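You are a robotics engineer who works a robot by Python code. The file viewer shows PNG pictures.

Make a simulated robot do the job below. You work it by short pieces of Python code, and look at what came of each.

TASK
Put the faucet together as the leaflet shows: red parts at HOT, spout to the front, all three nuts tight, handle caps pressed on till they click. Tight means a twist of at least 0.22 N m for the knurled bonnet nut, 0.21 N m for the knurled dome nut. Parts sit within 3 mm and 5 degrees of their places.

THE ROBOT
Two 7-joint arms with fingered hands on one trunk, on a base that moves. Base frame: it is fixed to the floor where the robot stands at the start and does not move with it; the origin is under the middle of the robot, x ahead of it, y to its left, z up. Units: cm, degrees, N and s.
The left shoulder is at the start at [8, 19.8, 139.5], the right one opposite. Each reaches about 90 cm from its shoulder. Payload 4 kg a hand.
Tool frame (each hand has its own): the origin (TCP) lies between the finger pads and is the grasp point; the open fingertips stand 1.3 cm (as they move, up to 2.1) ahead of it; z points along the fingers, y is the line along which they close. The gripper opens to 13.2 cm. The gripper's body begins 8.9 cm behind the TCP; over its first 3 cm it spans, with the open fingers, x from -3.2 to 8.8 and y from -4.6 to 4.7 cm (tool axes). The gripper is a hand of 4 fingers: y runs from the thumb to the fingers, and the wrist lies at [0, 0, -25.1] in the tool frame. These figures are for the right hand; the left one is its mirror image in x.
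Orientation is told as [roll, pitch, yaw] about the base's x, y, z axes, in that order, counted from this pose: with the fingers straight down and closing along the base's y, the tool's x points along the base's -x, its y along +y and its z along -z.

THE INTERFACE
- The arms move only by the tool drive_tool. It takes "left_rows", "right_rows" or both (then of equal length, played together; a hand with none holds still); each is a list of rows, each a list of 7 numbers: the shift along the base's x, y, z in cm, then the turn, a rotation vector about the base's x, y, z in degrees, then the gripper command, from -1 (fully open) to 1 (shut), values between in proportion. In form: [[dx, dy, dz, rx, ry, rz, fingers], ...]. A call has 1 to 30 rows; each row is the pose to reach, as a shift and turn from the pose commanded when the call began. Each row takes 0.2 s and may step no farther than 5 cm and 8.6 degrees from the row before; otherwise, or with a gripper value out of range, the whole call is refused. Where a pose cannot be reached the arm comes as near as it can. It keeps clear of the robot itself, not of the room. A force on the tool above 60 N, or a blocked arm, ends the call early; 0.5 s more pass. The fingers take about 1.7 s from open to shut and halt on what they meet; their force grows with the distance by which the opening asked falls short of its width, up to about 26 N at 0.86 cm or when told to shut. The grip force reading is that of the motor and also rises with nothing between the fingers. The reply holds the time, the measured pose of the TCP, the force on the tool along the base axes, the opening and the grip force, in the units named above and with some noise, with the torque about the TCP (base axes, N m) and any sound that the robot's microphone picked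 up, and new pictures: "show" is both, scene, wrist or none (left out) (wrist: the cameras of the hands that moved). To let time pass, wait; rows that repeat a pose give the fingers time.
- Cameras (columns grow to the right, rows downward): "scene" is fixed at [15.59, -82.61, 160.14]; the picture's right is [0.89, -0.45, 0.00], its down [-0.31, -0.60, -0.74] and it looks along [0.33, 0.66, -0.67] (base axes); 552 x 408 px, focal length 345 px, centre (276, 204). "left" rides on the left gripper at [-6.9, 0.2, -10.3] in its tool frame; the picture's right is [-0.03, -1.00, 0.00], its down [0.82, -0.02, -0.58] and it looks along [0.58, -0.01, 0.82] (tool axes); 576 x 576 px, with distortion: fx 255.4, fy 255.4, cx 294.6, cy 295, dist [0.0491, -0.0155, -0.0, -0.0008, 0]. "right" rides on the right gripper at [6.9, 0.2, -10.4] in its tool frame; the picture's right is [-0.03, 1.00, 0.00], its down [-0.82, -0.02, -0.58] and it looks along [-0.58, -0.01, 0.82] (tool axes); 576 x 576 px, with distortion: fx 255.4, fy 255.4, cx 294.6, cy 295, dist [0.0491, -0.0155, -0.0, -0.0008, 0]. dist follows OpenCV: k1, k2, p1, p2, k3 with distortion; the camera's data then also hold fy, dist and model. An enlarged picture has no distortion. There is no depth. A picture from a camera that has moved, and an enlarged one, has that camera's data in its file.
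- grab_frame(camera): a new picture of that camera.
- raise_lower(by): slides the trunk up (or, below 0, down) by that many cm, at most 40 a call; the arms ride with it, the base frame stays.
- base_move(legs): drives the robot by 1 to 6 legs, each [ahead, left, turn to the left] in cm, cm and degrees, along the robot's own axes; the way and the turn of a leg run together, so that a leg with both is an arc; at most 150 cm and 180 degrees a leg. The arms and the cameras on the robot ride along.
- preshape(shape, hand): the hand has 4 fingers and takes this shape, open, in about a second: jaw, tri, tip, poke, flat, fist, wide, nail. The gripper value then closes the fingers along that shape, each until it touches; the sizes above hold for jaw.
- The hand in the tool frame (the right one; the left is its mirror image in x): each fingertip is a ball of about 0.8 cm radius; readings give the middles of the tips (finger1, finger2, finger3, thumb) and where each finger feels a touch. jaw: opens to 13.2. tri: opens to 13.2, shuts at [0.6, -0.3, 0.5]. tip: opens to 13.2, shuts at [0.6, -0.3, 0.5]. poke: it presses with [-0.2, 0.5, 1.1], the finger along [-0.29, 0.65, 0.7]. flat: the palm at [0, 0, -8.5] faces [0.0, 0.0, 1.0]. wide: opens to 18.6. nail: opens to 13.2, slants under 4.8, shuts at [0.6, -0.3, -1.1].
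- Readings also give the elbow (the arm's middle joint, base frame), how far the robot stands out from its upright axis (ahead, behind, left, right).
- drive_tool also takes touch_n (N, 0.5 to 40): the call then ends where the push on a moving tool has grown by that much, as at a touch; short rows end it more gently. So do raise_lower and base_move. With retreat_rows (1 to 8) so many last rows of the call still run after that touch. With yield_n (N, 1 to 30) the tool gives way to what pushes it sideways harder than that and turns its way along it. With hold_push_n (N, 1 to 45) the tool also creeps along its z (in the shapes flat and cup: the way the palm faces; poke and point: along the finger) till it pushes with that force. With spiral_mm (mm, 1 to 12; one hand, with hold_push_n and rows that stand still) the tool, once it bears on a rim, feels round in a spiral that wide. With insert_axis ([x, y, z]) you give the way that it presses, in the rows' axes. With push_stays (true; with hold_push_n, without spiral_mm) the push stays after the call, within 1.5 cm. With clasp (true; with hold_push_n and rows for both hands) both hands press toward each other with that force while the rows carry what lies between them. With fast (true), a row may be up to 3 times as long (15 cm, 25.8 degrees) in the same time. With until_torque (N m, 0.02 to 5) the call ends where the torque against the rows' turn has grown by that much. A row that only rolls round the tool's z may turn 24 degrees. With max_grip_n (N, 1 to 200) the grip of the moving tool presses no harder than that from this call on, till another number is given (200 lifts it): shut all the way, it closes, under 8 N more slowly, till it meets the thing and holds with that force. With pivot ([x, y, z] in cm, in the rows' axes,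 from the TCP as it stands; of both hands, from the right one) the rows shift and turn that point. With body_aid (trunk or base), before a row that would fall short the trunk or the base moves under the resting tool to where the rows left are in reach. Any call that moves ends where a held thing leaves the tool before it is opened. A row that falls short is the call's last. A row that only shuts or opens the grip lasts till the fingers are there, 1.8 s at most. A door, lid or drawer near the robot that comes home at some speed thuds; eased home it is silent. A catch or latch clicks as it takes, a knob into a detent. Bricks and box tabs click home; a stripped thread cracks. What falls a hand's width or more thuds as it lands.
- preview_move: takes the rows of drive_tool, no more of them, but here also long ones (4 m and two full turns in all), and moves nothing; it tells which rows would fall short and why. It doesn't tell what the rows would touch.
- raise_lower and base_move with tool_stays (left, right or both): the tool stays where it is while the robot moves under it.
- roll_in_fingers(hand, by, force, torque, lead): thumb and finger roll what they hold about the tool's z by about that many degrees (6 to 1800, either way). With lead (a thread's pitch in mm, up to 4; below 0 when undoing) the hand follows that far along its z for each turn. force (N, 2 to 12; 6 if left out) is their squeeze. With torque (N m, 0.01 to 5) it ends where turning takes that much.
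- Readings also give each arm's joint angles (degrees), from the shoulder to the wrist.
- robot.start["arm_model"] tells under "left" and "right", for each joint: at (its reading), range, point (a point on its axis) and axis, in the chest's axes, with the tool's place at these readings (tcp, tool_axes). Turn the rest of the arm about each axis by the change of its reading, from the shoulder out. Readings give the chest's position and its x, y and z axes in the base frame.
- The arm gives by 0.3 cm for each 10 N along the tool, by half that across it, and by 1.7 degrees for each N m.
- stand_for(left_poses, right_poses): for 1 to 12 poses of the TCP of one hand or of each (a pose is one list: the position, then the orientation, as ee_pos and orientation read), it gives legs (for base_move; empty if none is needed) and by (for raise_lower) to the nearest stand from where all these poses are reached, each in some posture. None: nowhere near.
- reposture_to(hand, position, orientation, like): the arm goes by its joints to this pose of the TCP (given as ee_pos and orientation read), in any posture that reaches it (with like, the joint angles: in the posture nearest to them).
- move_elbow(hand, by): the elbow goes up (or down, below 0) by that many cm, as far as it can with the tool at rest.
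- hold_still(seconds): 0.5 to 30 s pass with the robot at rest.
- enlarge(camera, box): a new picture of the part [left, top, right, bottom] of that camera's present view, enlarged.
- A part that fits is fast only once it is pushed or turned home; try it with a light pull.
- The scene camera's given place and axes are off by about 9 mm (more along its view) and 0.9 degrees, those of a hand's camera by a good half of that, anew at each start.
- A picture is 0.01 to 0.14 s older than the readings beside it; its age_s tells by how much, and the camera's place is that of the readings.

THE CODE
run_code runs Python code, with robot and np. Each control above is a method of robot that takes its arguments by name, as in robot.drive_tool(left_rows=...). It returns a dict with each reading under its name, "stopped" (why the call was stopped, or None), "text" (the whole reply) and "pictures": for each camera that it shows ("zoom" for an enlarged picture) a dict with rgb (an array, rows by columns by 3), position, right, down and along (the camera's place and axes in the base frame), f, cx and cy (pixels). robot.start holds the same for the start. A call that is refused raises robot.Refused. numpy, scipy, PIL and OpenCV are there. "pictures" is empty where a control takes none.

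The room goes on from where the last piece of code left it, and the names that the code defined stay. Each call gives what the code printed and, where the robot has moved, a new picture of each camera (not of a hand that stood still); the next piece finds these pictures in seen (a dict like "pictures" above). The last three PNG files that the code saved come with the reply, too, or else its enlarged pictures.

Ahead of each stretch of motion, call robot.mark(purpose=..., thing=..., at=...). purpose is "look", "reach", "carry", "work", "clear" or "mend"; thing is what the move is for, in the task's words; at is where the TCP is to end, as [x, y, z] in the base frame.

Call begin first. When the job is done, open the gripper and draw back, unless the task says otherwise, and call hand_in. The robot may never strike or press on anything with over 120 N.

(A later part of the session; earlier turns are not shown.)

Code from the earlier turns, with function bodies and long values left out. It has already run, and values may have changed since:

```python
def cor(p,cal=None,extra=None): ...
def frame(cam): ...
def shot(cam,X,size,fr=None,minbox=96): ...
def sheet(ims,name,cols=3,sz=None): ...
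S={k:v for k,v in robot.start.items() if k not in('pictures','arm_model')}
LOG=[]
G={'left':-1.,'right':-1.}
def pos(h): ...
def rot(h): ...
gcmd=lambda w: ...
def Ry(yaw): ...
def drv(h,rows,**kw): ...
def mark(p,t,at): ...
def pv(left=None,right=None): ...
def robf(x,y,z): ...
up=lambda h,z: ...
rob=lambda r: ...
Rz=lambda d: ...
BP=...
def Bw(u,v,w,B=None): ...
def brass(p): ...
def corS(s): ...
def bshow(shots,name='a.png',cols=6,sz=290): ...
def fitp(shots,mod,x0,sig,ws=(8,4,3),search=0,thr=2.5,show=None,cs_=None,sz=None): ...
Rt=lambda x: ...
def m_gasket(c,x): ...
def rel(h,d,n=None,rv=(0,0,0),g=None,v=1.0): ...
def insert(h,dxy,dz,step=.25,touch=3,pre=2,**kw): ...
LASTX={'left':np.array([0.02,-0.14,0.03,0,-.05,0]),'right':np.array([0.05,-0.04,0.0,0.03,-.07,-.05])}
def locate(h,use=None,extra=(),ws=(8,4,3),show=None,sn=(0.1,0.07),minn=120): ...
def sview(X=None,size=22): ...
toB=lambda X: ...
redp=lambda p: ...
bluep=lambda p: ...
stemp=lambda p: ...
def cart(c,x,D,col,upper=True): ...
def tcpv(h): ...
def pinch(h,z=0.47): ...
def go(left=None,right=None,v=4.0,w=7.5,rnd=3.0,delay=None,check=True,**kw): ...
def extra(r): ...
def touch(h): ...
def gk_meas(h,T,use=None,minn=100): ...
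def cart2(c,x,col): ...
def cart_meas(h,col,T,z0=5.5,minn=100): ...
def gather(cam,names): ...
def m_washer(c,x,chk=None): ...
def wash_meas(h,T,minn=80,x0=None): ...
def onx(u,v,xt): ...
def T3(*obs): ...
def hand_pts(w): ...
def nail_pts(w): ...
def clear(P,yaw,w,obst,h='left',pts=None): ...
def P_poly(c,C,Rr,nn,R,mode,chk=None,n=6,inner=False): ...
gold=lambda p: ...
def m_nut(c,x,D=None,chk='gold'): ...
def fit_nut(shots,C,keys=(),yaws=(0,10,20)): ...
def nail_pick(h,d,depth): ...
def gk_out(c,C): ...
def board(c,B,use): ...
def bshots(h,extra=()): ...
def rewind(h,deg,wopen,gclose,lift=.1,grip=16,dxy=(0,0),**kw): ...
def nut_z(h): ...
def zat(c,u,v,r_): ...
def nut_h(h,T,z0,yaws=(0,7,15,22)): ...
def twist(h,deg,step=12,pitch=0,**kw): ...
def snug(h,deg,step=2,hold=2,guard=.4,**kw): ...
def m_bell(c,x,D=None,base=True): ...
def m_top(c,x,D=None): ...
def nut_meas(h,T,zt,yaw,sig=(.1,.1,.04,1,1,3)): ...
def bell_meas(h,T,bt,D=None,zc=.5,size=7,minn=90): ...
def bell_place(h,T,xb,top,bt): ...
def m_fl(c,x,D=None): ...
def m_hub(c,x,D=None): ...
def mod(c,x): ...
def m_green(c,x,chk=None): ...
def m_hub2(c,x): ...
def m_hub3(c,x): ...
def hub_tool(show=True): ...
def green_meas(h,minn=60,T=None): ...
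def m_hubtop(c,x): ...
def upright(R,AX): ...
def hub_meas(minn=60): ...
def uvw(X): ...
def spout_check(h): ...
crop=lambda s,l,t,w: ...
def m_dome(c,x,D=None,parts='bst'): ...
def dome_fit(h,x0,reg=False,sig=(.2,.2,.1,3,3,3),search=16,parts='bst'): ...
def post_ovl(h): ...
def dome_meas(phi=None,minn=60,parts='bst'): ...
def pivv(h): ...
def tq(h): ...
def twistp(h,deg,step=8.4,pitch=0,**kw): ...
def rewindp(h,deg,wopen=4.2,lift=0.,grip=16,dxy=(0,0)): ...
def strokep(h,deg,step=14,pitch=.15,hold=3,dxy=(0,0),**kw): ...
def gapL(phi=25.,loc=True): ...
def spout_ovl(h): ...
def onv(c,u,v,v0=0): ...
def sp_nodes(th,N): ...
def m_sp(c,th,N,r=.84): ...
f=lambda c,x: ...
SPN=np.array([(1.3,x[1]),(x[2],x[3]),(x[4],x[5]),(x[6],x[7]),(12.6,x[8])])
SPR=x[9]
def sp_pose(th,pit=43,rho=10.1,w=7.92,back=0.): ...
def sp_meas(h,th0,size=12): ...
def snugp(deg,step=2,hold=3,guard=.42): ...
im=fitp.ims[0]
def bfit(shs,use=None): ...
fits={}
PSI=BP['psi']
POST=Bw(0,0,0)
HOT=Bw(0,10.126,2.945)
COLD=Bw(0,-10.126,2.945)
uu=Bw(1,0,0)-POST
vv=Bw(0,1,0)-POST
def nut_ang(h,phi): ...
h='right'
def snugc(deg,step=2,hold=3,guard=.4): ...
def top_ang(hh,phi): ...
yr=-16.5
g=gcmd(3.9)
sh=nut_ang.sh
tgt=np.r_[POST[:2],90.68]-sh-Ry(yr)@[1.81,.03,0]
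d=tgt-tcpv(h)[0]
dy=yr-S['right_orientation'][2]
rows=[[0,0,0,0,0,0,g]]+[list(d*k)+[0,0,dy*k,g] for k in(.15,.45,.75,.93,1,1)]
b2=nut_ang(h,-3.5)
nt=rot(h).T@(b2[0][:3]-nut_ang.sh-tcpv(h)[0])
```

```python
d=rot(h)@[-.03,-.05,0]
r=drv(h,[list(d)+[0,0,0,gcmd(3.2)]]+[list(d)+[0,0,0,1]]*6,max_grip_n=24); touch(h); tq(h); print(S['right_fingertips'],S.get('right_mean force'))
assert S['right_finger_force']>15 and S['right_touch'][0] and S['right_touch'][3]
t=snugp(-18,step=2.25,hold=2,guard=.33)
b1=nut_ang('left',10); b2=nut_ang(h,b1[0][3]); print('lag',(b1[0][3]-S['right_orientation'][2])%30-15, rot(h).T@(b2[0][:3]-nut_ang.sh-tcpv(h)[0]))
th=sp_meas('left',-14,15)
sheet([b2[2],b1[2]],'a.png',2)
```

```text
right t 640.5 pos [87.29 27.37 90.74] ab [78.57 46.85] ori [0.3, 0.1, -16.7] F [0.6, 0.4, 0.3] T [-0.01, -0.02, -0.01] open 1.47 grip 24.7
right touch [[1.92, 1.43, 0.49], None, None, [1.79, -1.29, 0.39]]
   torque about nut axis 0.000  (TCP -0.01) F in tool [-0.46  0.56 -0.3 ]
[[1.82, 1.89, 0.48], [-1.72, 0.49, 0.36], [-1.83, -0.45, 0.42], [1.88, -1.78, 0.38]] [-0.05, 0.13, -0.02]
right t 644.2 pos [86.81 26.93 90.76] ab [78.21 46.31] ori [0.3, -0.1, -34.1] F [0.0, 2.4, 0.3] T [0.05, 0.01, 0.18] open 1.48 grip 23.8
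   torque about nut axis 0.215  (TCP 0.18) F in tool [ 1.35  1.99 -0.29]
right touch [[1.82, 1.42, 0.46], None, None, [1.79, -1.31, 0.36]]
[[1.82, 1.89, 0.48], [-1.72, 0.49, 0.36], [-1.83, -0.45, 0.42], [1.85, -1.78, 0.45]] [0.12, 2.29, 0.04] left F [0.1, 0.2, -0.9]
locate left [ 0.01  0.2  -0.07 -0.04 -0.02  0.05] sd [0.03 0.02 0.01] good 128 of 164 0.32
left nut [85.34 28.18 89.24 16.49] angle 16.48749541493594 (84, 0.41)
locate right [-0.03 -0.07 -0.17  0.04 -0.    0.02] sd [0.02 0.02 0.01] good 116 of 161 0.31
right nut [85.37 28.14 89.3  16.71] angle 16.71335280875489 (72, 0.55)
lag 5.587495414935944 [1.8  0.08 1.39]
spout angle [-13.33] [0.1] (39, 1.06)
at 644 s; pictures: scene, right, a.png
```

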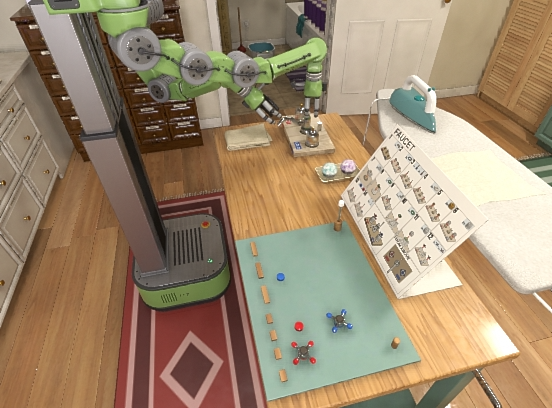

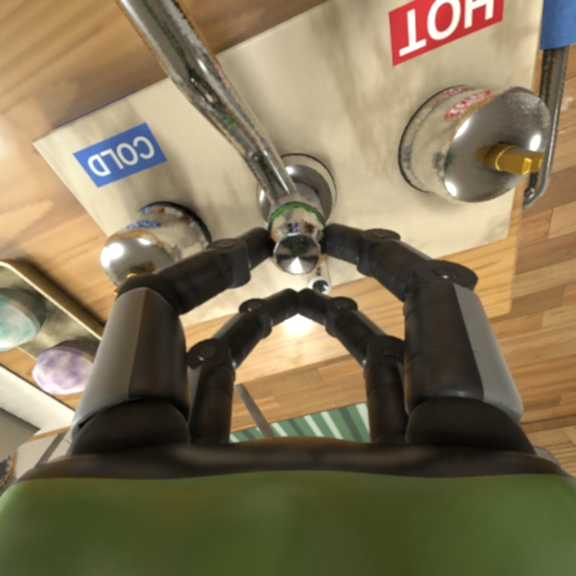

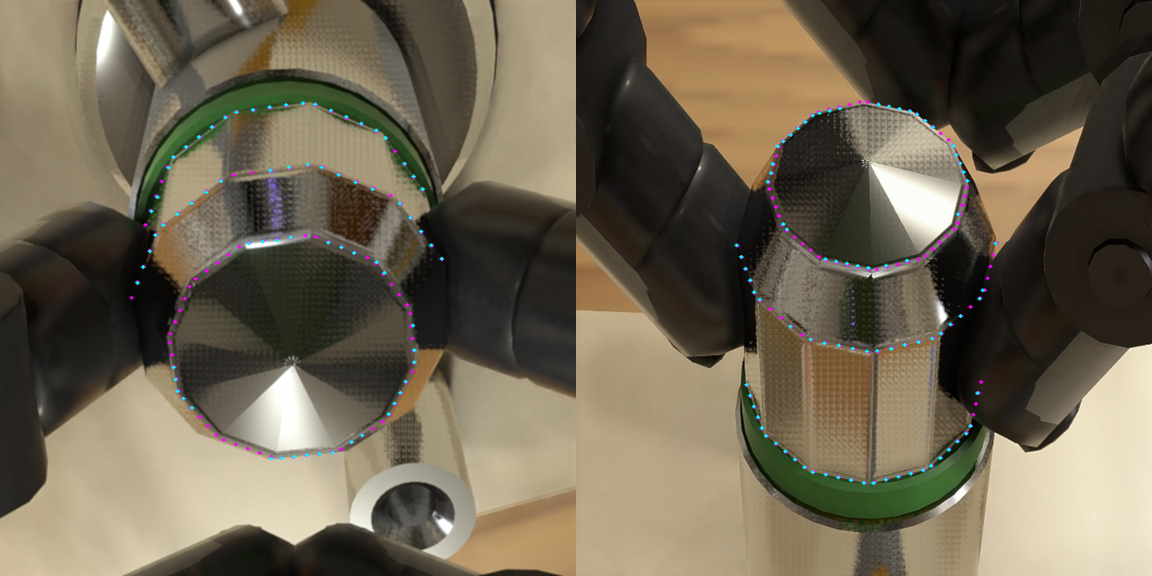

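```python
g=gcmd(3.5); d=rot(h)@[0,.04,0]
r=drv(h,[[0,0,0,0,0,0,g]]+[list(d*k)+[0,0,10.5*k,g] for k in(.35,.75,1,1)],pivot=pivv(h))
b1=nut_ang('left',16); b2=nut_ang(h,b1[0][3]); print('lag',(b1[0][3]-S['right_orientation'][2])%30-15, rot(h).T@(b2[0][:3]-nut_ang.sh-tcpv(h)[0]))
sheet([b2[2],b1[2]],'a.png',2)
```

```text
right t 646.4 pos [87.15 27.25 90.74] ab [78.46 46.7 ] ori [0.1, 0.2, -23.9] F [-0.1, -0.4, -0.1] T [0.02, 0.01, -0.01] open 3.53 grip 0.2
locate left [ 0.01  0.2  -0.07 -0.03 -0.04  0.05] sd [0.03 0.02 0.01] good 127 of 176 0.39
left nut [85.4  28.17 89.18 16.57] angle 16.57115569882147 (88, 0.55)
locate right [ 0.01 -0.16 -0.14 -0.   -0.04  0.05] sd [0.02 0.02 0.01] good 150 of 188 0.26
right nut [85.36 28.17 89.32 17.04] angle 17.036371136830766 (71, 0.62)
lag -4.52884430117853 [1.84 0.03 1.31]
at 646 s; pictures: scene, right, a.png
```

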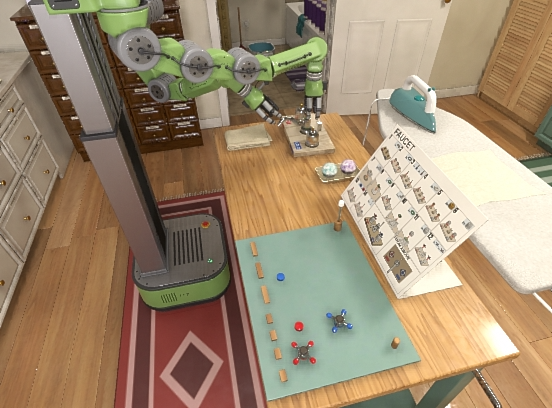

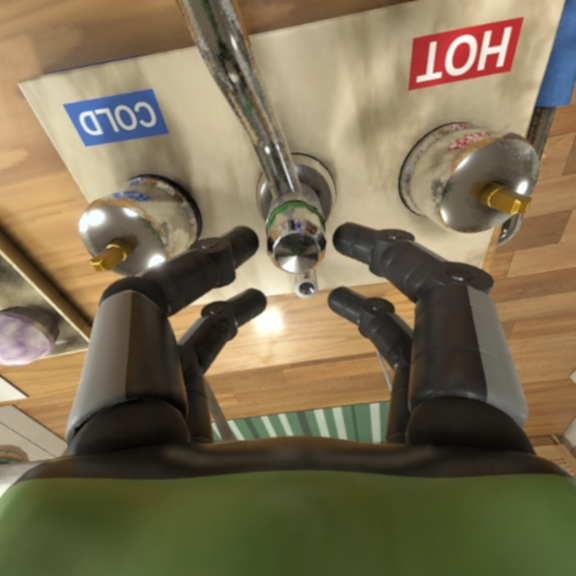

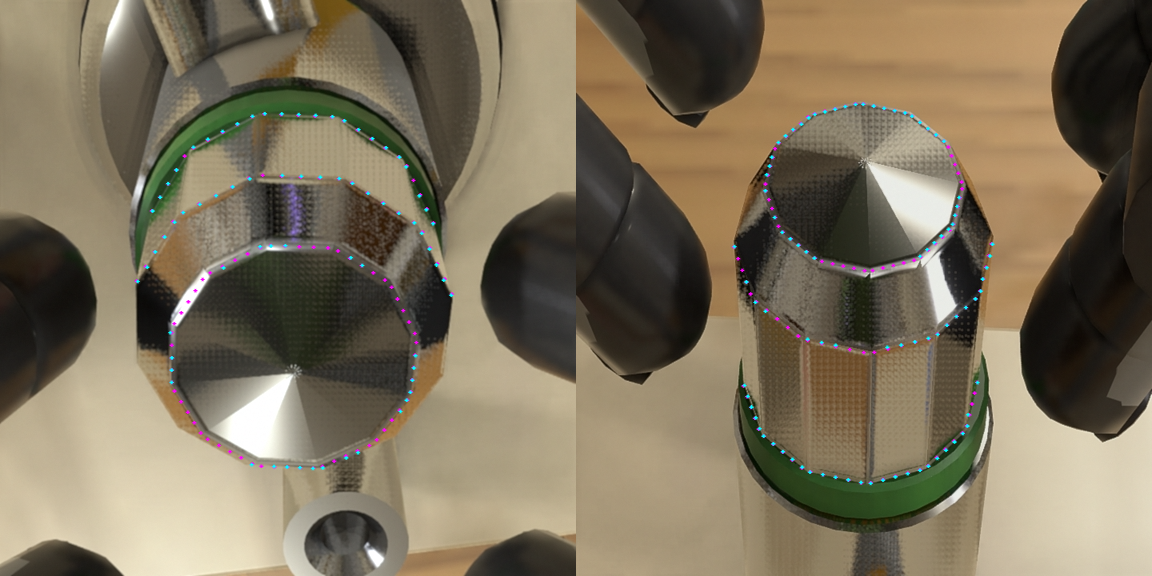

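```python
r=drv(h,[[0,0,0,0,0,0,1]]*6,max_grip_n=24.5); touch(h); tq(h); print(S['right_fingertips'],S.get('right_mean force'))
assert S['right_finger_force']>15 and S['right_touch'][0] and S['right_touch'][3]
t=snugp(-19,step=2.75,hold=2,guard=.40)
b1=nut_ang('left',8); b2=nut_ang(h,b1[0][3]); print('lag',(b1[0][3]-S['right_orientation'][2])%30-15, rot(h).T@(b2[0][:3]-nut_ang.sh-tcpv(h)[0]))
th=sp_meas('left',-13,15)
sheet([b2[2],b1[2]],'a.png',2)
```

```text
right t 648.5 pos [87.2  27.29 90.63] ab [78.5  46.76] ori [0.1, 0.2, -24.0] F [1.9, 0.8, 0.3] T [0.0, -0.05, -0.08] open 1.53 grip 24.9
right touch [[1.89, 1.43, 0.53], None, None, [1.8, -1.29, 0.45]]
   torque about nut axis -0.052  (TCP -0.08) F in tool [-1.41  1.5  -0.3 ]
[[1.85, 1.85, 0.45], [-1.82, 0.49, 0.48], [-1.77, -0.43, 0.4], [1.8, -1.87, 0.37]] [0.15, 0.18, 0.27]
right t 652.0 pos [86.78 26.93 90.71] ab [78.18 46.31] ori [0.0, -0.1, -42.3] F [0.8, 0.5, 0.5] T [0.03, -0.09, 0.28] open 1.55 grip 24.3
   torque about nut axis 0.297  (TCP 0.28) F in tool [-0.26  0.91 -0.5 ]
right touch [[1.86, 1.37, 0.49], None, None, [1.86, -1.36, 0.39]]
[[1.85, 1.85, 0.45], [-1.82, 0.49, 0.48], [-1.77, -0.43, 0.4], [1.8, -1.87, 0.37]] [-0.23, 0.69, 0.27] left F [-0.3, 0.2, 0.3]
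locate left [ 0.01  0.2  -0.08 -0.03 -0.03  0.05] sd [0.03 0.03 0.01] good 124 of 171 0.42
left nut [85.33 28.18 89.26 10.04] angle 10.044096308018691 (92, 0.58)
locate right [ 0.07 -0.07 -0.1   0.03  0.01 -0.05] sd [0.02 0.02 0.01] good 108 of 126 0.23
right nut [85.39 28.12 89.16  9.32] angle 9.315240419660904 (71, 0.6)
lag 7.344096308018692 [ 1.82 -0.04  1.45]
spout angle [-11.75] [0.1] (44, 0.79)
at 652 s; pictures: scene, right, a.png
```

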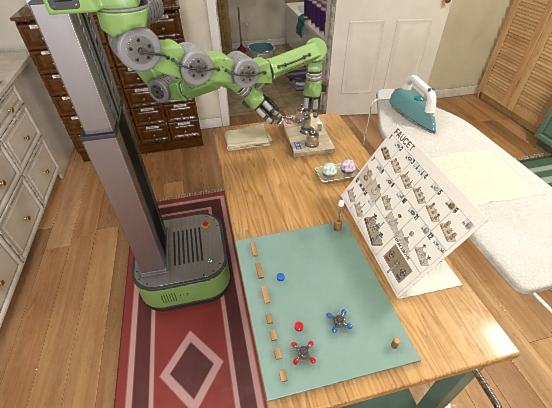

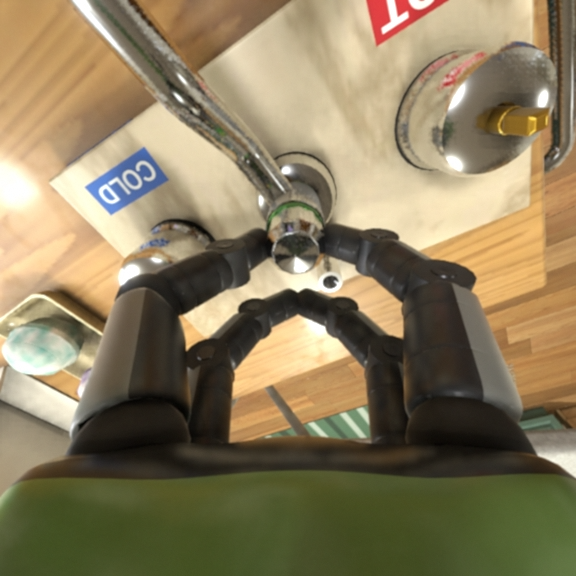

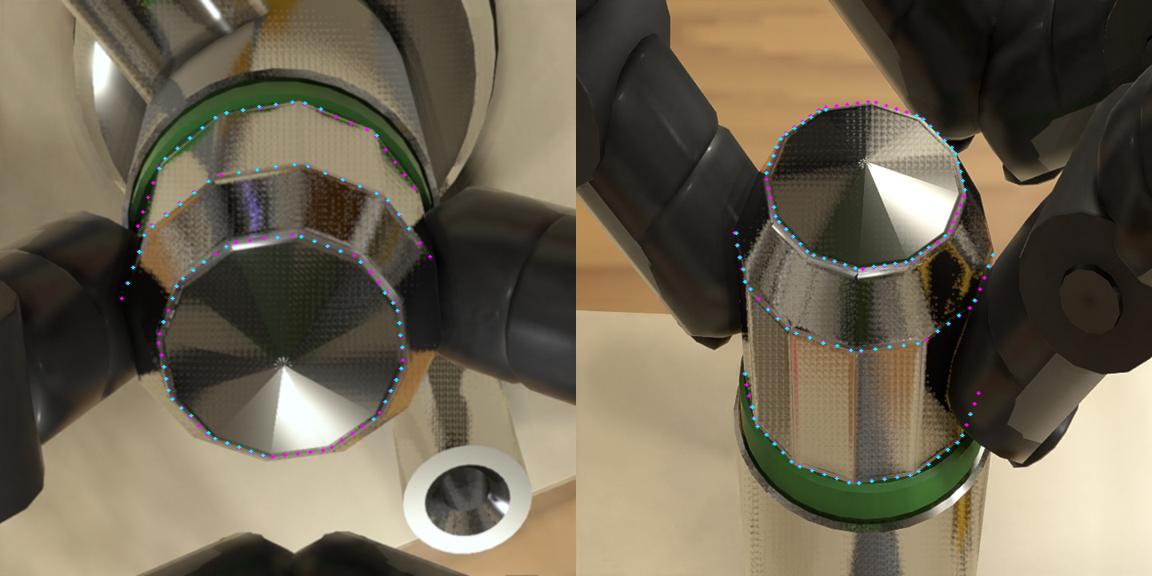

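```python
g=gcmd(4.2)
P2,R2=sp_pose(th,back=2.8); P3,R3=sp_pose(th,back=0.0)
mark('mend','spout',P3)
r=drv('right',[[0,0,0,0,0,0,g],[0,0,.2,0,0,0,g]])
go([(P2,R2,gcmd(4.3)),(P3,R3,gcmd(3.6))],[(up('right',95.5),-35,gcmd(4.4))],v=1.3,rnd=.6)
h='left'; locate(h,minn=40); th=sp_meas(h,th); im=fitp.ims[0]
sh=corS(sp_meas.s)['position']-cor(sp_meas.s)['position']
for n in sp_nodes(th,[(10.1,7.92),(12.7,5.5)]): print(rot(h).T@(n-sh-tcpv(h)[0]))
b1=nut_ang('left',10)
sheet([im,b1[2]],'a.png',2)
```

```text
right t 653.8 pos [86.78 26.7  90.93] ab [78.23 46.08] ori [-0.1, -0.1, -43.1] F [-0.9, 0.9, -0.6] T [0.03, 0.02, -0.01] open 4.19 grip 0.1
left hand would fall short: row 3, 4, 5 (row 3: the arm would meet the other arm; short by 0.7 cm and 3.0 degrees; the last pose is in reach with the trunk moved by 5.0 cm; with body_aid the robot looks for a place from which the rows are in reach)
left fingertips at the last pose, as now bent (base frame): [[75.7, 32.1, 90.3], [73.1, 32.3, 87.9], [72.5, 26.3, 87.9], [75.3, 26.1, 90.3]]
right fingertips at the last pose, as now bent (base frame): [[87.0, 30.1, 95.1], [89.9, 28.0, 95.0], [86.7, 23.4, 95.0], [83.7, 25.4, 95.0]]
Traceback (most recent call last):
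  File "code193", line 5, in <module>
    go([(P2,R2,gcmd(4.3)),(P3,R3,gcmd(3.6))],[(up('right',95.5),-35,gcmd(4.4))],v=1.3,rnd=.6)
    ~~^^^^^^^^^^^^^^^^^^^^^^^^^^^^^^^^^^^^^^^^^^^^^^^^^^^^^^^^^^^^^^^^^^^^^^^^^^^^^^^^^^^^^^^
  File "code44", line 13, in go
    if 'short' in t: print(t); raise RuntimeError('preview falls short')
                               ^^^^^^^^^^^^^^^^^^^^^^^^^^^^^^^^^^^^^^^^^
RuntimeError: preview falls short
at 654 s; pictures: scene, right
```

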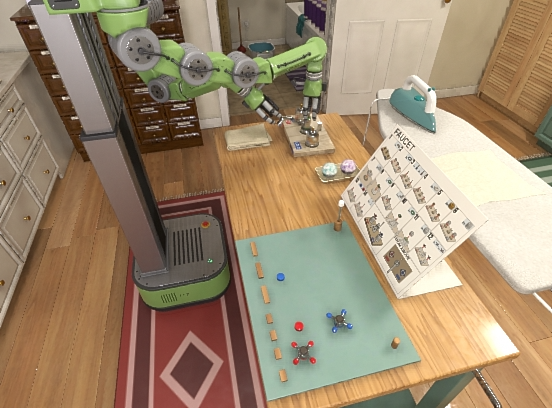

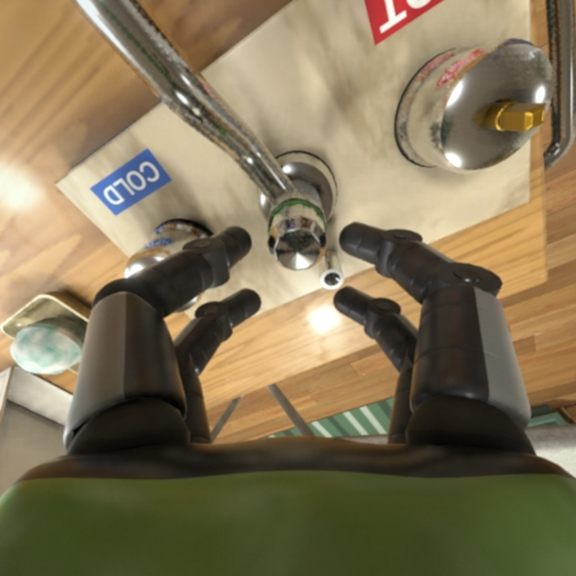

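```python
mark('mend','spout',P3)
go([(P2,R2,gcmd(4.3)),(P3,R3,gcmd(3.6))],[(up('right',95.5),-40,gcmd(4.4)),(robf(54,-18,97),30,gcmd(3.0))],v=3.5,rnd=1.0,delay={'left':7})
h='left'; locate(h,minn=40); th=sp_meas(h,th); im=fitp.ims[0]
sh=corS(sp_meas.s)['position']-cor(sp_meas.s)['position']
for n in sp_nodes(th,[(10.1,7.92),(12.7,5.5)]): print(rot(h).T@(n-sh-tcpv(h)[0]))
b1=nut_ang('left',10)
sheet([im,b1[2]],'a.png',2)
```

```text
left t 657.5 pos [73.73 29.11 89.58] ab [64.98 45.4 ] ori [0.0, -43.0, -5.5] F [0.2, 0.2, 0.5] T [-0.01, 0.01, -0.01] open 3.61 grip 0.0
right t 657.5 pos [70.03 11.91 97.08] ab [65.36 27.82] ori [0.1, -0.1, 29.8] F [0.2, 0.4, 0.6] T [0.01, -0.01, 0.01] open 3.04 grip 0.1
locate left [-0.16  0.15 -0.01 -0.02 -0.08  0.  ] sd [0.02 0.02 0.01] good 141 of 193 0.48
spout angle [-10.96] [0.08] (41, 0.86)
[-1.98  0.1   0.57]
[1.57 0.14 0.57]
locate left [-0.16  0.15 -0.01 -0.01 -0.07  0.  ] sd [0.03 0.02 0.01] good 142 of 195 0.59
left nut [85.41 28.19 89.19 10.26] angle 10.259003089546562 (87, 0.58)
at 658 s; pictures: scene, right, left, a.png
```

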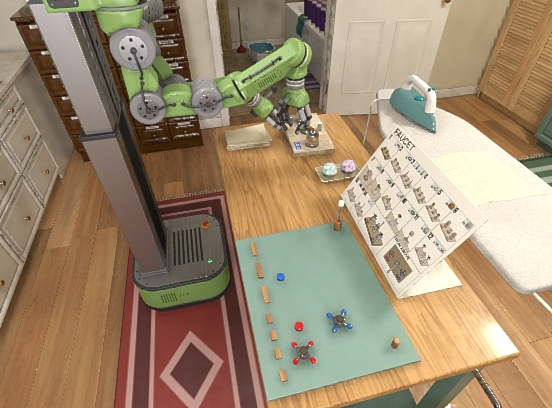

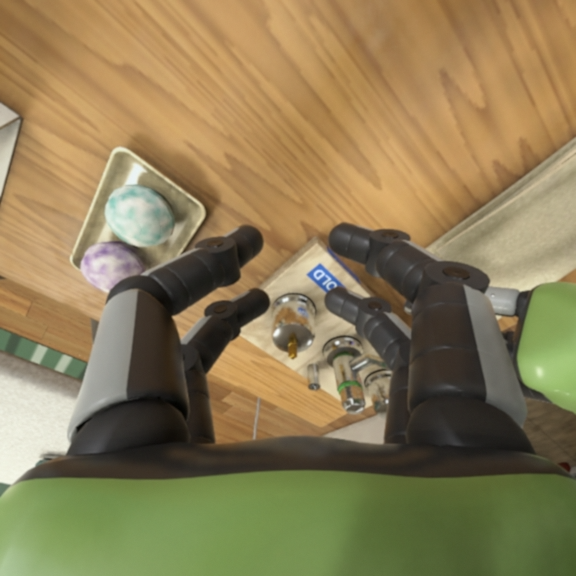

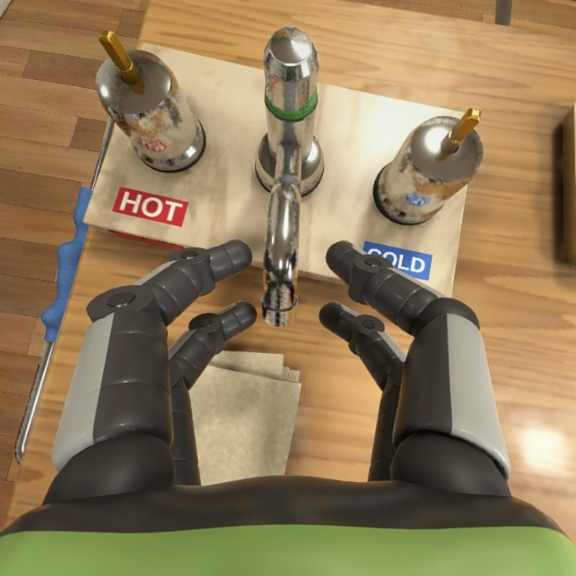

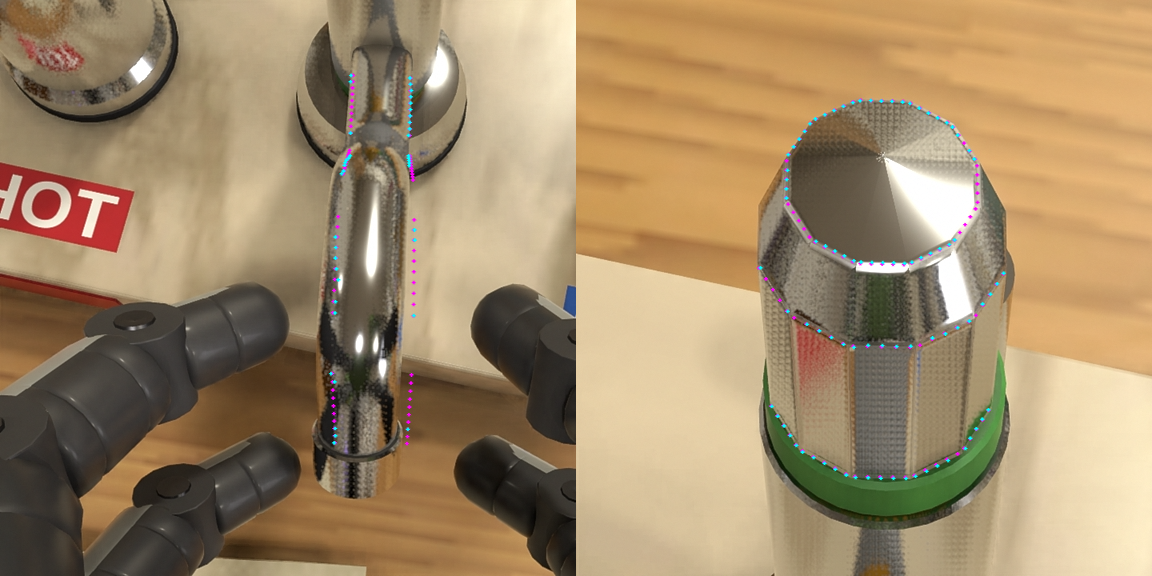

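```python
th=sp_meas(h,-9.6); im=fitp.ims[0]
n=sp_nodes(th,[(11.4,6.7)])[0]; e=rot(h).T@(n-sh-tcpv(h)[0]); print(e)
d=rot(h)@[0,e[1],.2]; dyaw=-(th+11.75)
r=drv(h,[list(d*.6)+[0,0,dyaw*.6,gcmd(3.0)],list(d)+[0,0,dyaw,gcmd(2.5)]]+[list(d)+[0,0,dyaw,1]]*3,max_grip_n=8); touch(h); print(S['left_fingertips'])
locate(h,minn=40); th=sp_meas(h,th); sh=corS(sp_meas.s)['position']-cor(sp_meas.s)['position']
pvL=np.r_[(POST-sh-tcpv(h)[0])[:2],0]
r=drv(h,[[0,0,0,0,0,th*k,1] for k in(.06,.18,.34,.5,.66,.82,.94,1,1)],pivot=pvL.tolist(),touch_n=10); touch(h)
locate(h,minn=40); th=sp_meas(h,0.); im2=fitp.ims[0]; b1=nut_ang('left',8)
sheet([im,im2,b1[2]],'a.png',3)
```

```text
spout angle [-9.69] [0.06] (53, 1.05)
[-0.2   0.37  0.58]
left t 659.9 pos [73.72 29.61 88.89] ab [64.85 45.89] ori [0.1, -42.1, -7.5] F [-3.4, 0.1, -2.3] T [-0.02, -0.12, 0.06] open 0.0 grip 8.2
left touch None
[[-1.73, 0.9, 0.62], [1.79, 0.5, 0.51], [1.79, -0.48, 0.42], [-1.84, -0.5, 0.57]]
locate left [-0.1   0.1  -0.04 -0.01  0.01 -0.12] sd [0.03 0.02 0.02] good 94 of 170 0.88
spout angle [-9.05] [0.07] (38, 0.9)
left t 666.1 pos [74.13 31.56 89.02] ab [64.8  47.88] ori [-0.1, -41.8, -16.3] F [-6.3, 4.3, -2.7] T [0.01, 0.26, 0.17] open 0.0 grip 8.3
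left touch None
locate left [ 0.06  0.48  0.01 -0.06  0.02 -0.14] sd [0.03 0.02 0.02] good 91 of 139 0.77
spout angle [0.31] [0.07] (41, 1.28)
locate left [ 0.    0.48 -0.21 -0.07 -0.07  0.17] sd [0.03 0.02 0.01] good 97 of 152 0.7
left nut [85.55 28.17 89.23 -7.27] angle 22.727921554526876 (76, 0.43)
at 672 s; pictures: scene, left, a.png
```

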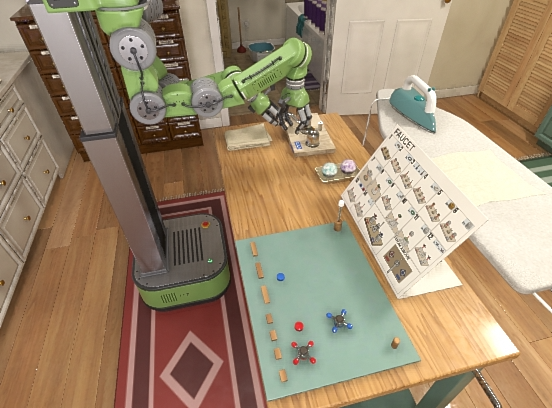

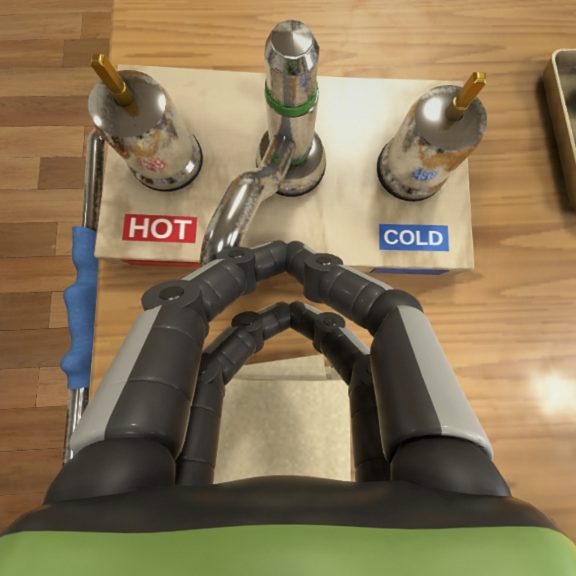

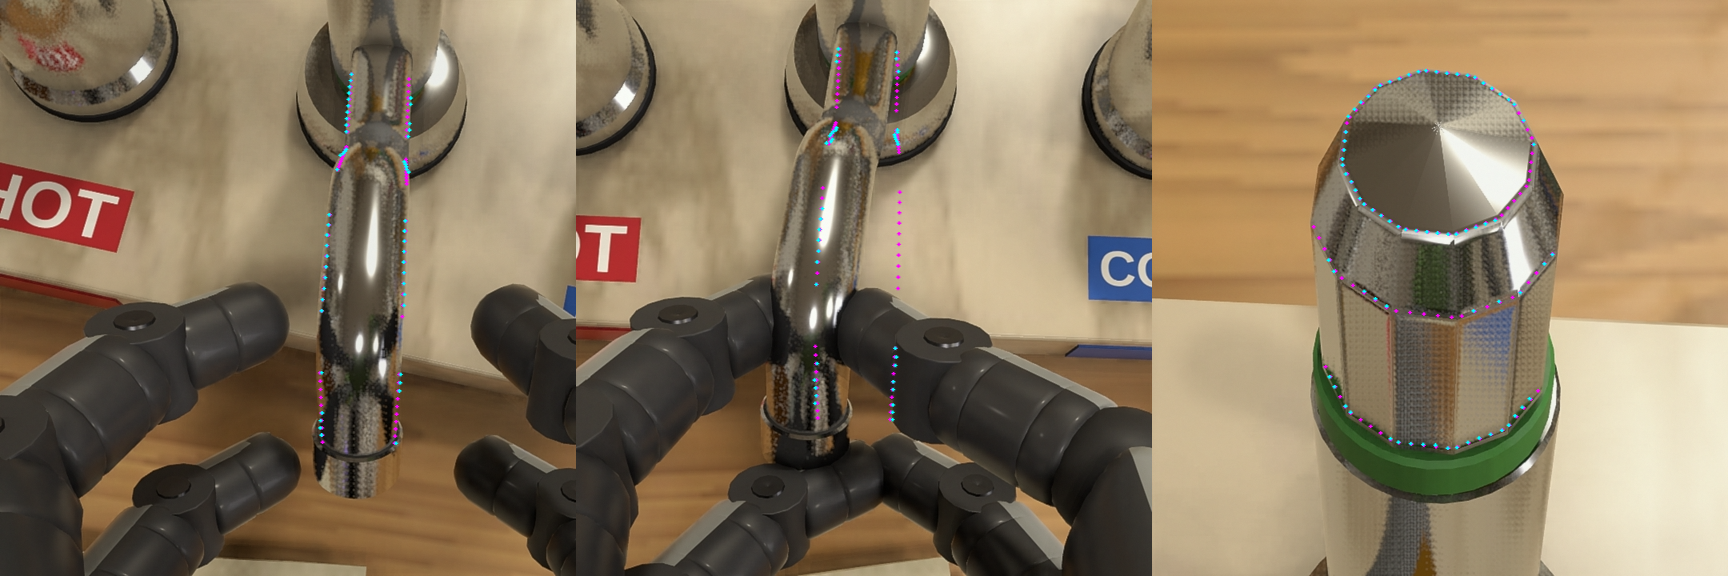

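```python
print(LOG[-1]['text']); print([ (r_['t'],r_.get('sound'),[l for l in r_['text'].split('\n') if 'sound' in l or 'heard' in l or 'click' in l or 'crack' in l]) for r_ in LOG[-30:] if any(k in r_['text'] for k in('sound','heard','click','crack','thud'))])
shs=bshots('left')+bshots('right')+[shot('scene',Bw(0,0,1),20)]
for cam in('left','right','scene'):
    ss=[s for s in shs if s['cam']==cam]; fits[cam]=bfit(ss); print(cam,fits[cam])
sheet([frame('left'),shot('right',Bw(-2,0,5),18)],'a.png',2); sheet([shot('scene',Bw(-4,2,5),22)],'b.png',1,1100)
```

```text
t: 666.1
left_ee_pos: [74.13, 31.56, 89.02]
left_orientation: [-0.1, -41.8, -16.3]
left_wrist_force: [-6.3, 4.3, -2.7]
left_torque: [0.01, 0.26, 0.17]
left_opening: 0.0
left_finger_force: 8.3
left_shape: jaw
left_fingertips: [[-1.86, 1.55, 0.89], [1.83, 0.05, 0.2], [1.81, -0.77, 0.59], [-1.77, -0.11, 0.4]]
left_joint angles: [-30.8, -23.6, 46.5, 87.7, 135.5, 87.0, -88.0]
left_elbow: [36.53, 57.3, 100.02]
right_ee_pos: [70.03, 11.98, 97.16]
right_orientation: [0.1, -0.1, 29.8]
right_wrist_force: [0.4, 0.6, 0.8]
right_torque: [-0.02, 0.0, 0.02]
right_opening: 3.04
right_finger_force: 0.0
right_shape: jaw
right_fingertips: [[1.82, 2.41, 0.43], [-1.82, 2.31, 0.51], [-1.81, -2.3, 0.53], [1.94, -2.32, 0.5]]
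right_joint angles: [-2.2, -1.7, 76.7, 40.8, 113.4, 155.8, -17.9]
right_elbow: [41.35, 17.52, 111.73]
left joints allow a turn about the tool's z of: [90.0, -260.0]
trunk travel left (down, up): [-70.4, 13.6]
robot x, y, heading: [21.8, 41.84, -13.4]
stands out: [60.1, 27.5, 30.9, 27.5]
chest position: [22.16, 42.07, 129.87]
chest axes: [[0.9721, -0.2345, -0.0012], [0.2345, 0.9721, -0.0003], [0.0012, 0.0001, 1.0]]
stops so far: 2
[]
left (array([ 0.45, -0.09, -0.43]), array([0.  , 0.01, 0.02]), (184, 0.67))
right (array([ 0.49,  0.02, -0.53]), array([0.01, 0.01, 0.04]), (307, 0.63))
scene (array([ 0.33, -0.04, -0.53]), array([0.03, 0.04, 0.21]), (135, 0.24))
at 679 s; pictures: a.png, b.png
```

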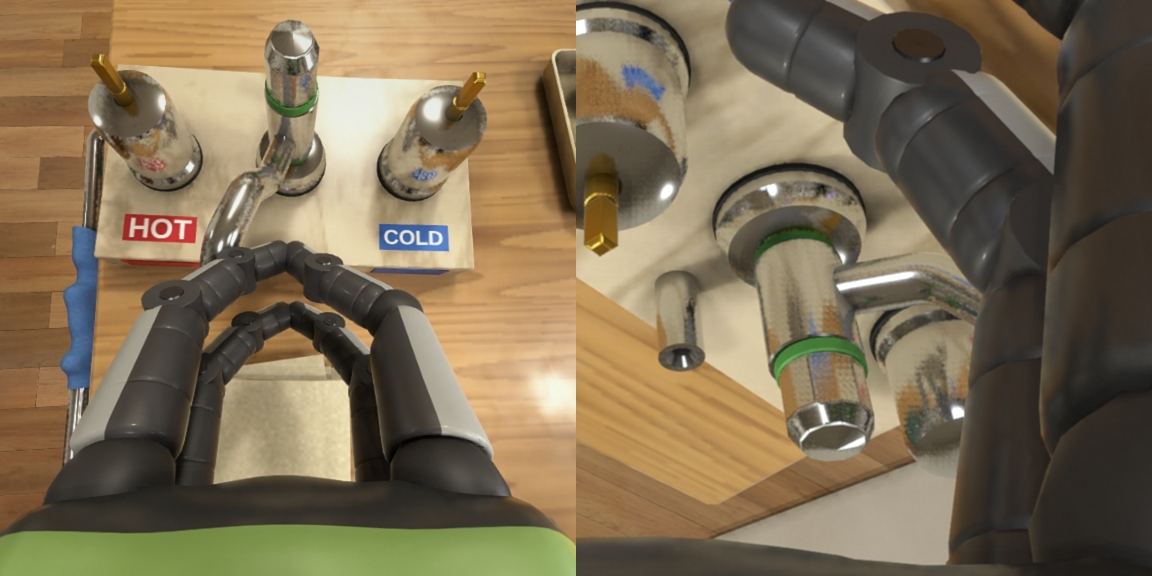

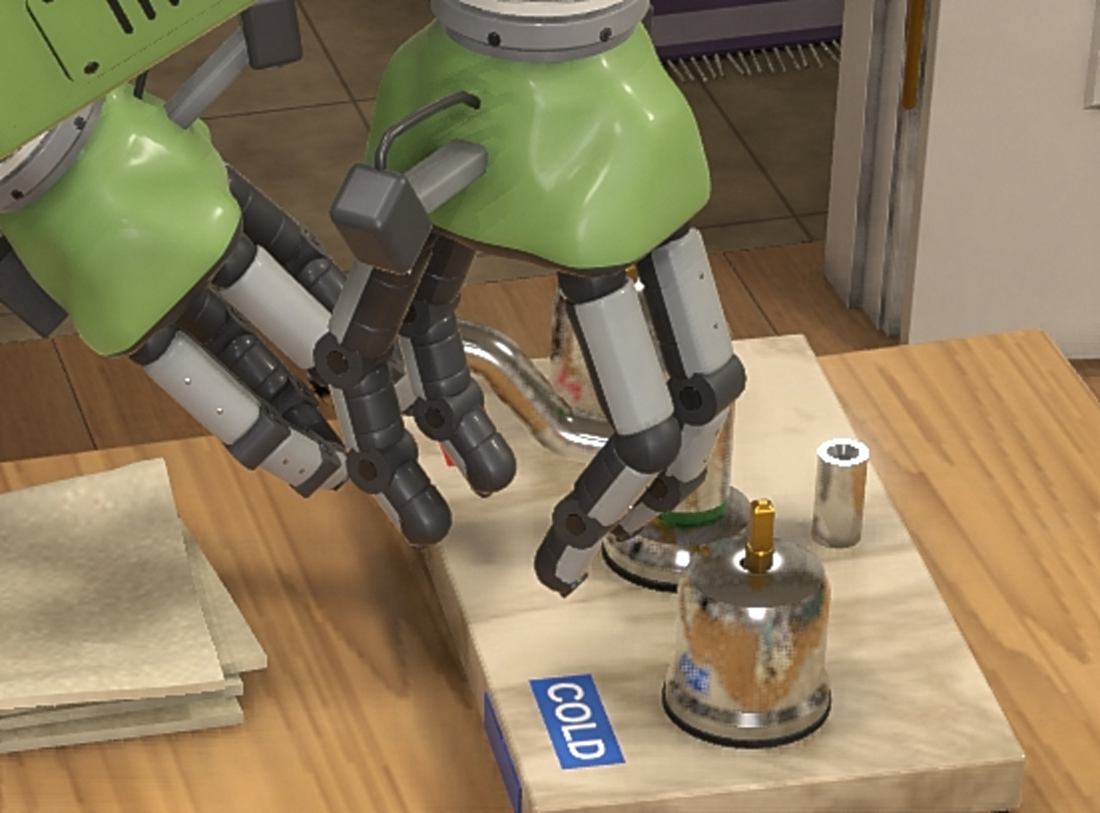

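```python
def setboard(dx,dy,dp):
    global PSI,POST,HOT,COLD,uu,vv
    BP['x']+=dx; BP['y']+=dy; BP['psi']+=dp; PSI=BP['psi']; POST=Bw(0,0,0); HOT=Bw(0,10.126,2.945); COLD=Bw(0,-10.126,2.945); uu=Bw(1,0,0)-POST; vv=Bw(0,1,0)-POST; print(POST,PSI)
setboard(.40,-.04,-.48)
LASTX['left']=np.array([0,.1,0,0,0,0.])
locate('left',minn=40)
def sp_scan(h,lo,hi,size=14):
    t0=(lo+hi)/2; s=shot(h,sp_nodes(t0,[(8,7)])[0],size); best=None
    for t in np.arange(lo,hi+.01,1.0):
        x,sd,q=fitp([s],lambda c,x:m_sp(c,x[0],SPN,SPR),[t],[1],ws=(6,3),thr=1.2); sc=q[0]/(q[1]+.3) if q[1] else 0
        if best is None or sc>best[0]: best=(sc,x[0],q,fitp.ims[0])
    print('spout angle %.2f'%best[1],best[2]); sp_meas.s=s; sp_scan.im=best[3]; return best[1]
th=sp_scan('left',16,30); b1=nut_ang('left',22)
sheet([sp_scan.im,b1[2]],'a.png',2)
Pa=pos('left')-rot('left')[:,2]*4.2
P1,R1=sp_pose(th+2,back=4.2); P2,R2=sp_pose(th+2,back=1.6)
Lw=[(Pa,None,None),(P1,R1,gcmd(4.5)),(P2,R2,gcmd(4.5))]; print(uvw(Pa),uvw(P1),pv(Lw))
```

```text
[85.79 28.12 82.34] -17.643340950762376
locate left [-0.02  0.04  0.09  0.02  0.02  0.04] sd [0.02 0.02 0.01] good 159 of 196 0.37
spout angle 17.42 (54, 0.98)
locate left [-0.01  0.04  0.1   0.01  0.01  0.04] sd [0.02 0.02 0.01] good 158 of 186 0.35
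left nut [85.78 28.12 89.19 23.19] angle 23.18717685245337 (97, 0.8)
[-14.95  -0.31   9.81] [-13.74   4.79  10.27] every row is in reach
at 688 s; pictures: scene, a.png
```

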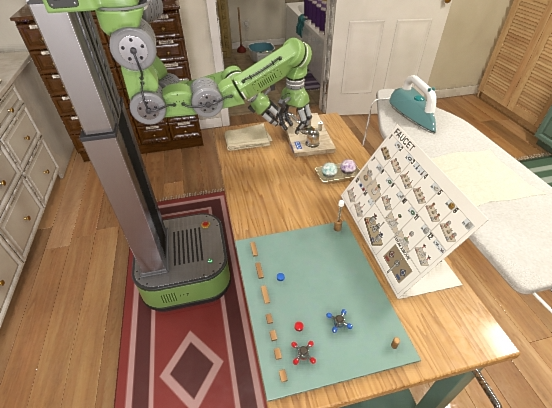

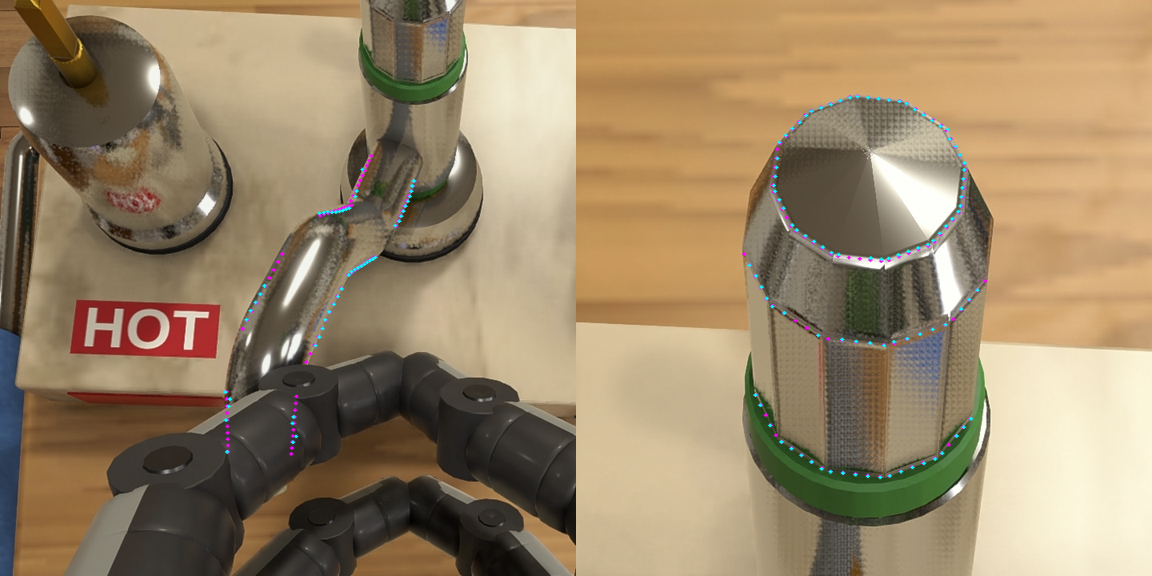

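```python
mark('mend','spout',P2)
go([(Pa,None,None),(P1,R1,gcmd(4.6))],v=1.6,rnd=.8); touch('left')
locate('left',minn=40); th=sp_scan('left',13,22); b1=nut_ang('left',23)
sheet([sp_scan.im,b1[2]],'a.png',2)
```

```text
left t 690.1 pos [74.45 36.48 92.83] ab [63.97 52.74] ori [-0.2, -44.5, -37.0] F [0.0, 0.2, 0.6] T [-0.02, -0.01, -0.01] open 4.14 grip 0.0
left touch None
locate left [-0.02  0.13 -0.01 -0.05 -0.08  0.15] sd [0.03 0.03 0.02] good 145 of 200 0.47
spout angle 17.40 (69, 1.4)
locate left [-0.01  0.13  0.   -0.04 -0.08  0.15] sd [0.03 0.03 0.02] good 146 of 200 0.52
left nut [85.8  28.11 89.2  21.52] angle 21.522944142791214 (92, 0.84)
at 690 s; pictures: scene, left, a.png
```

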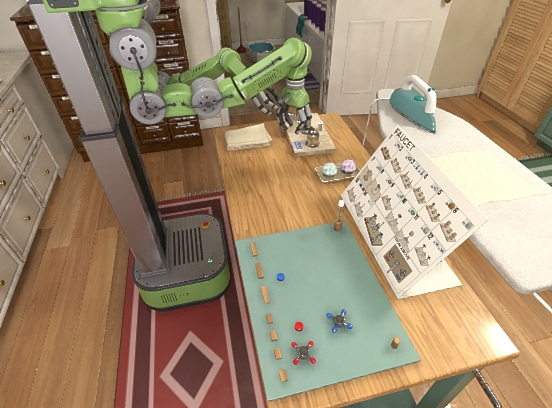

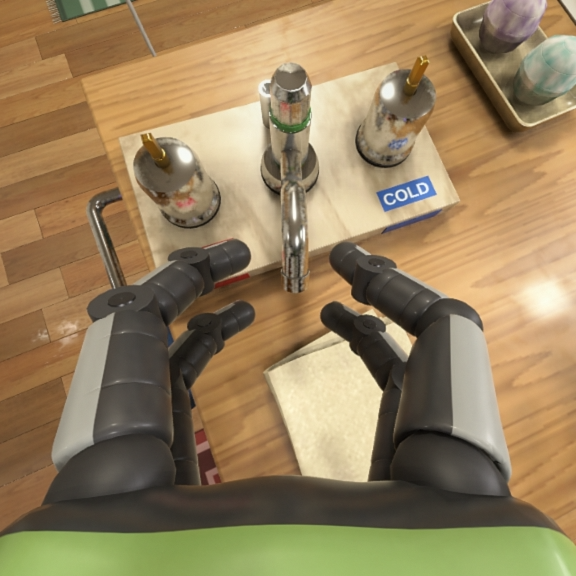

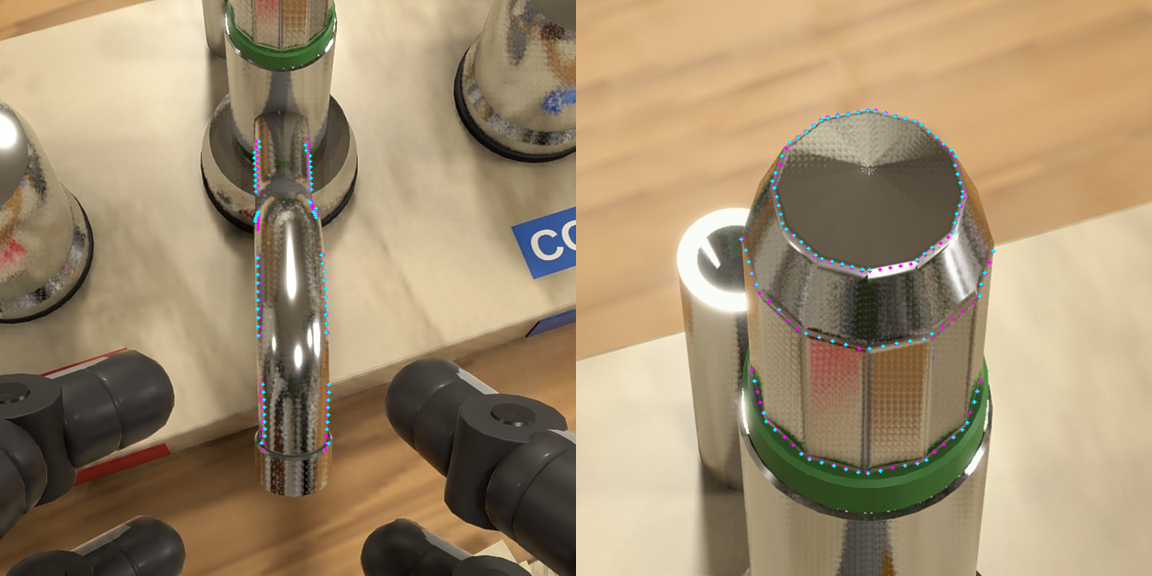

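```python
h='left'; sh=corS(sp_meas.s)['position']-cor(sp_meas.s)['position']
P3,R3=sp_pose(th,back=0.); P3=P3-sh
go([(P3-R3[:,2]*1.8,R3,gcmd(3.4)),(P3,R3,gcmd(3.4))],v=1.3,rnd=.4); touch(h)
locate(h,minn=40); th=sp_scan(h,th-1,th+1); sh=corS(sp_meas.s)['position']-cor(sp_meas.s)['position']
es=[rot(h).T@(n-sh-tcpv(h)[0]) for n in sp_nodes(th,[(10.1,7.92),(12.7,5.5)])]; print(es,S['left_fingertips'])
def push_sp(deg,dy=0.):
    pvL=np.r_[(POST-sh-tcpv(h)[0])[:2],0]; d=rot(h)@[0,dy,0]; n=max(3,int(abs(deg)/1.5)+2)
    v=np.minimum(1,np.minimum((np.arange(n)+1)/2.,(n-np.arange(n))/2.)); k=np.cumsum(v)/v.sum()
    rows=([list(d*.5)+[0,0,0,G[h]],list(d)+[0,0,0,G[h]]] if dy else [])+[list(d)+[0,0,deg*x,G[h]] for x in k]+[list(d)+[0,0,deg,G[h]]]*2
    r=drv(h,rows,pivot=pvL.tolist(),touch_n=9); touch(h); print(S.get('left_mean force'))
assert abs(es[0][2]-.5)<.45 and abs(es[0][1])<.5
push_sp(11,dy=es[0][1]-.85)
locate(h,minn=40); th=sp_scan(h,3,11); b1=nut_ang('left',27)
sheet([sp_scan.im,b1[2]],'a.png',2)
```

```text
left t 691.6 pos [76.19 34.84 89.58] ab [66.04 51.55] ori [0.1, -42.8, -35.4] F [0.6, 0.3, -0.1] T [-0.03, 0.0, 0.02] open 3.3 grip 0.0
left touch None
locate left [ 0.1   0.17 -0.01 -0.01 -0.08  0.06] sd [0.03 0.02 0.02] good 122 of 155 0.56
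spout angle 17.71 (63, 1.23)
[array([-1.84, -0.13,  0.6 ]), array([ 1.71, -0.13,  0.61])] [[-1.75, 2.53, 0.42], [1.83, 2.47, 0.54], [1.81, -2.48, 0.53], [-1.76, -2.5, 0.57]]
left t 694.4 pos [74.54 32.05 89.63] ab [65.08 48.45] ori [0.5, -42.7, -24.4] F [0.8, 0.5, -0.7] T [0.01, 0.0, 0.0] open 3.34 grip 0.0
left touch None
[0.49, 0.63, -0.08]
locate left [ 0.01 -0.03  0.07  0.   -0.07  0.09] sd [0.03 0.02 0.01] good 139 of 165 0.39
spout angle 6.66 (52, 0.66)
locate left [ 0.01 -0.03  0.08 -0.01 -0.07  0.09] sd [0.03 0.02 0.01] good 140 of 170 0.38
left nut [85.91 28.09 89.08 33.37] angle 3.3712846446159688 (93, 0.55)
at 699 s; pictures: scene, left, a.png
```

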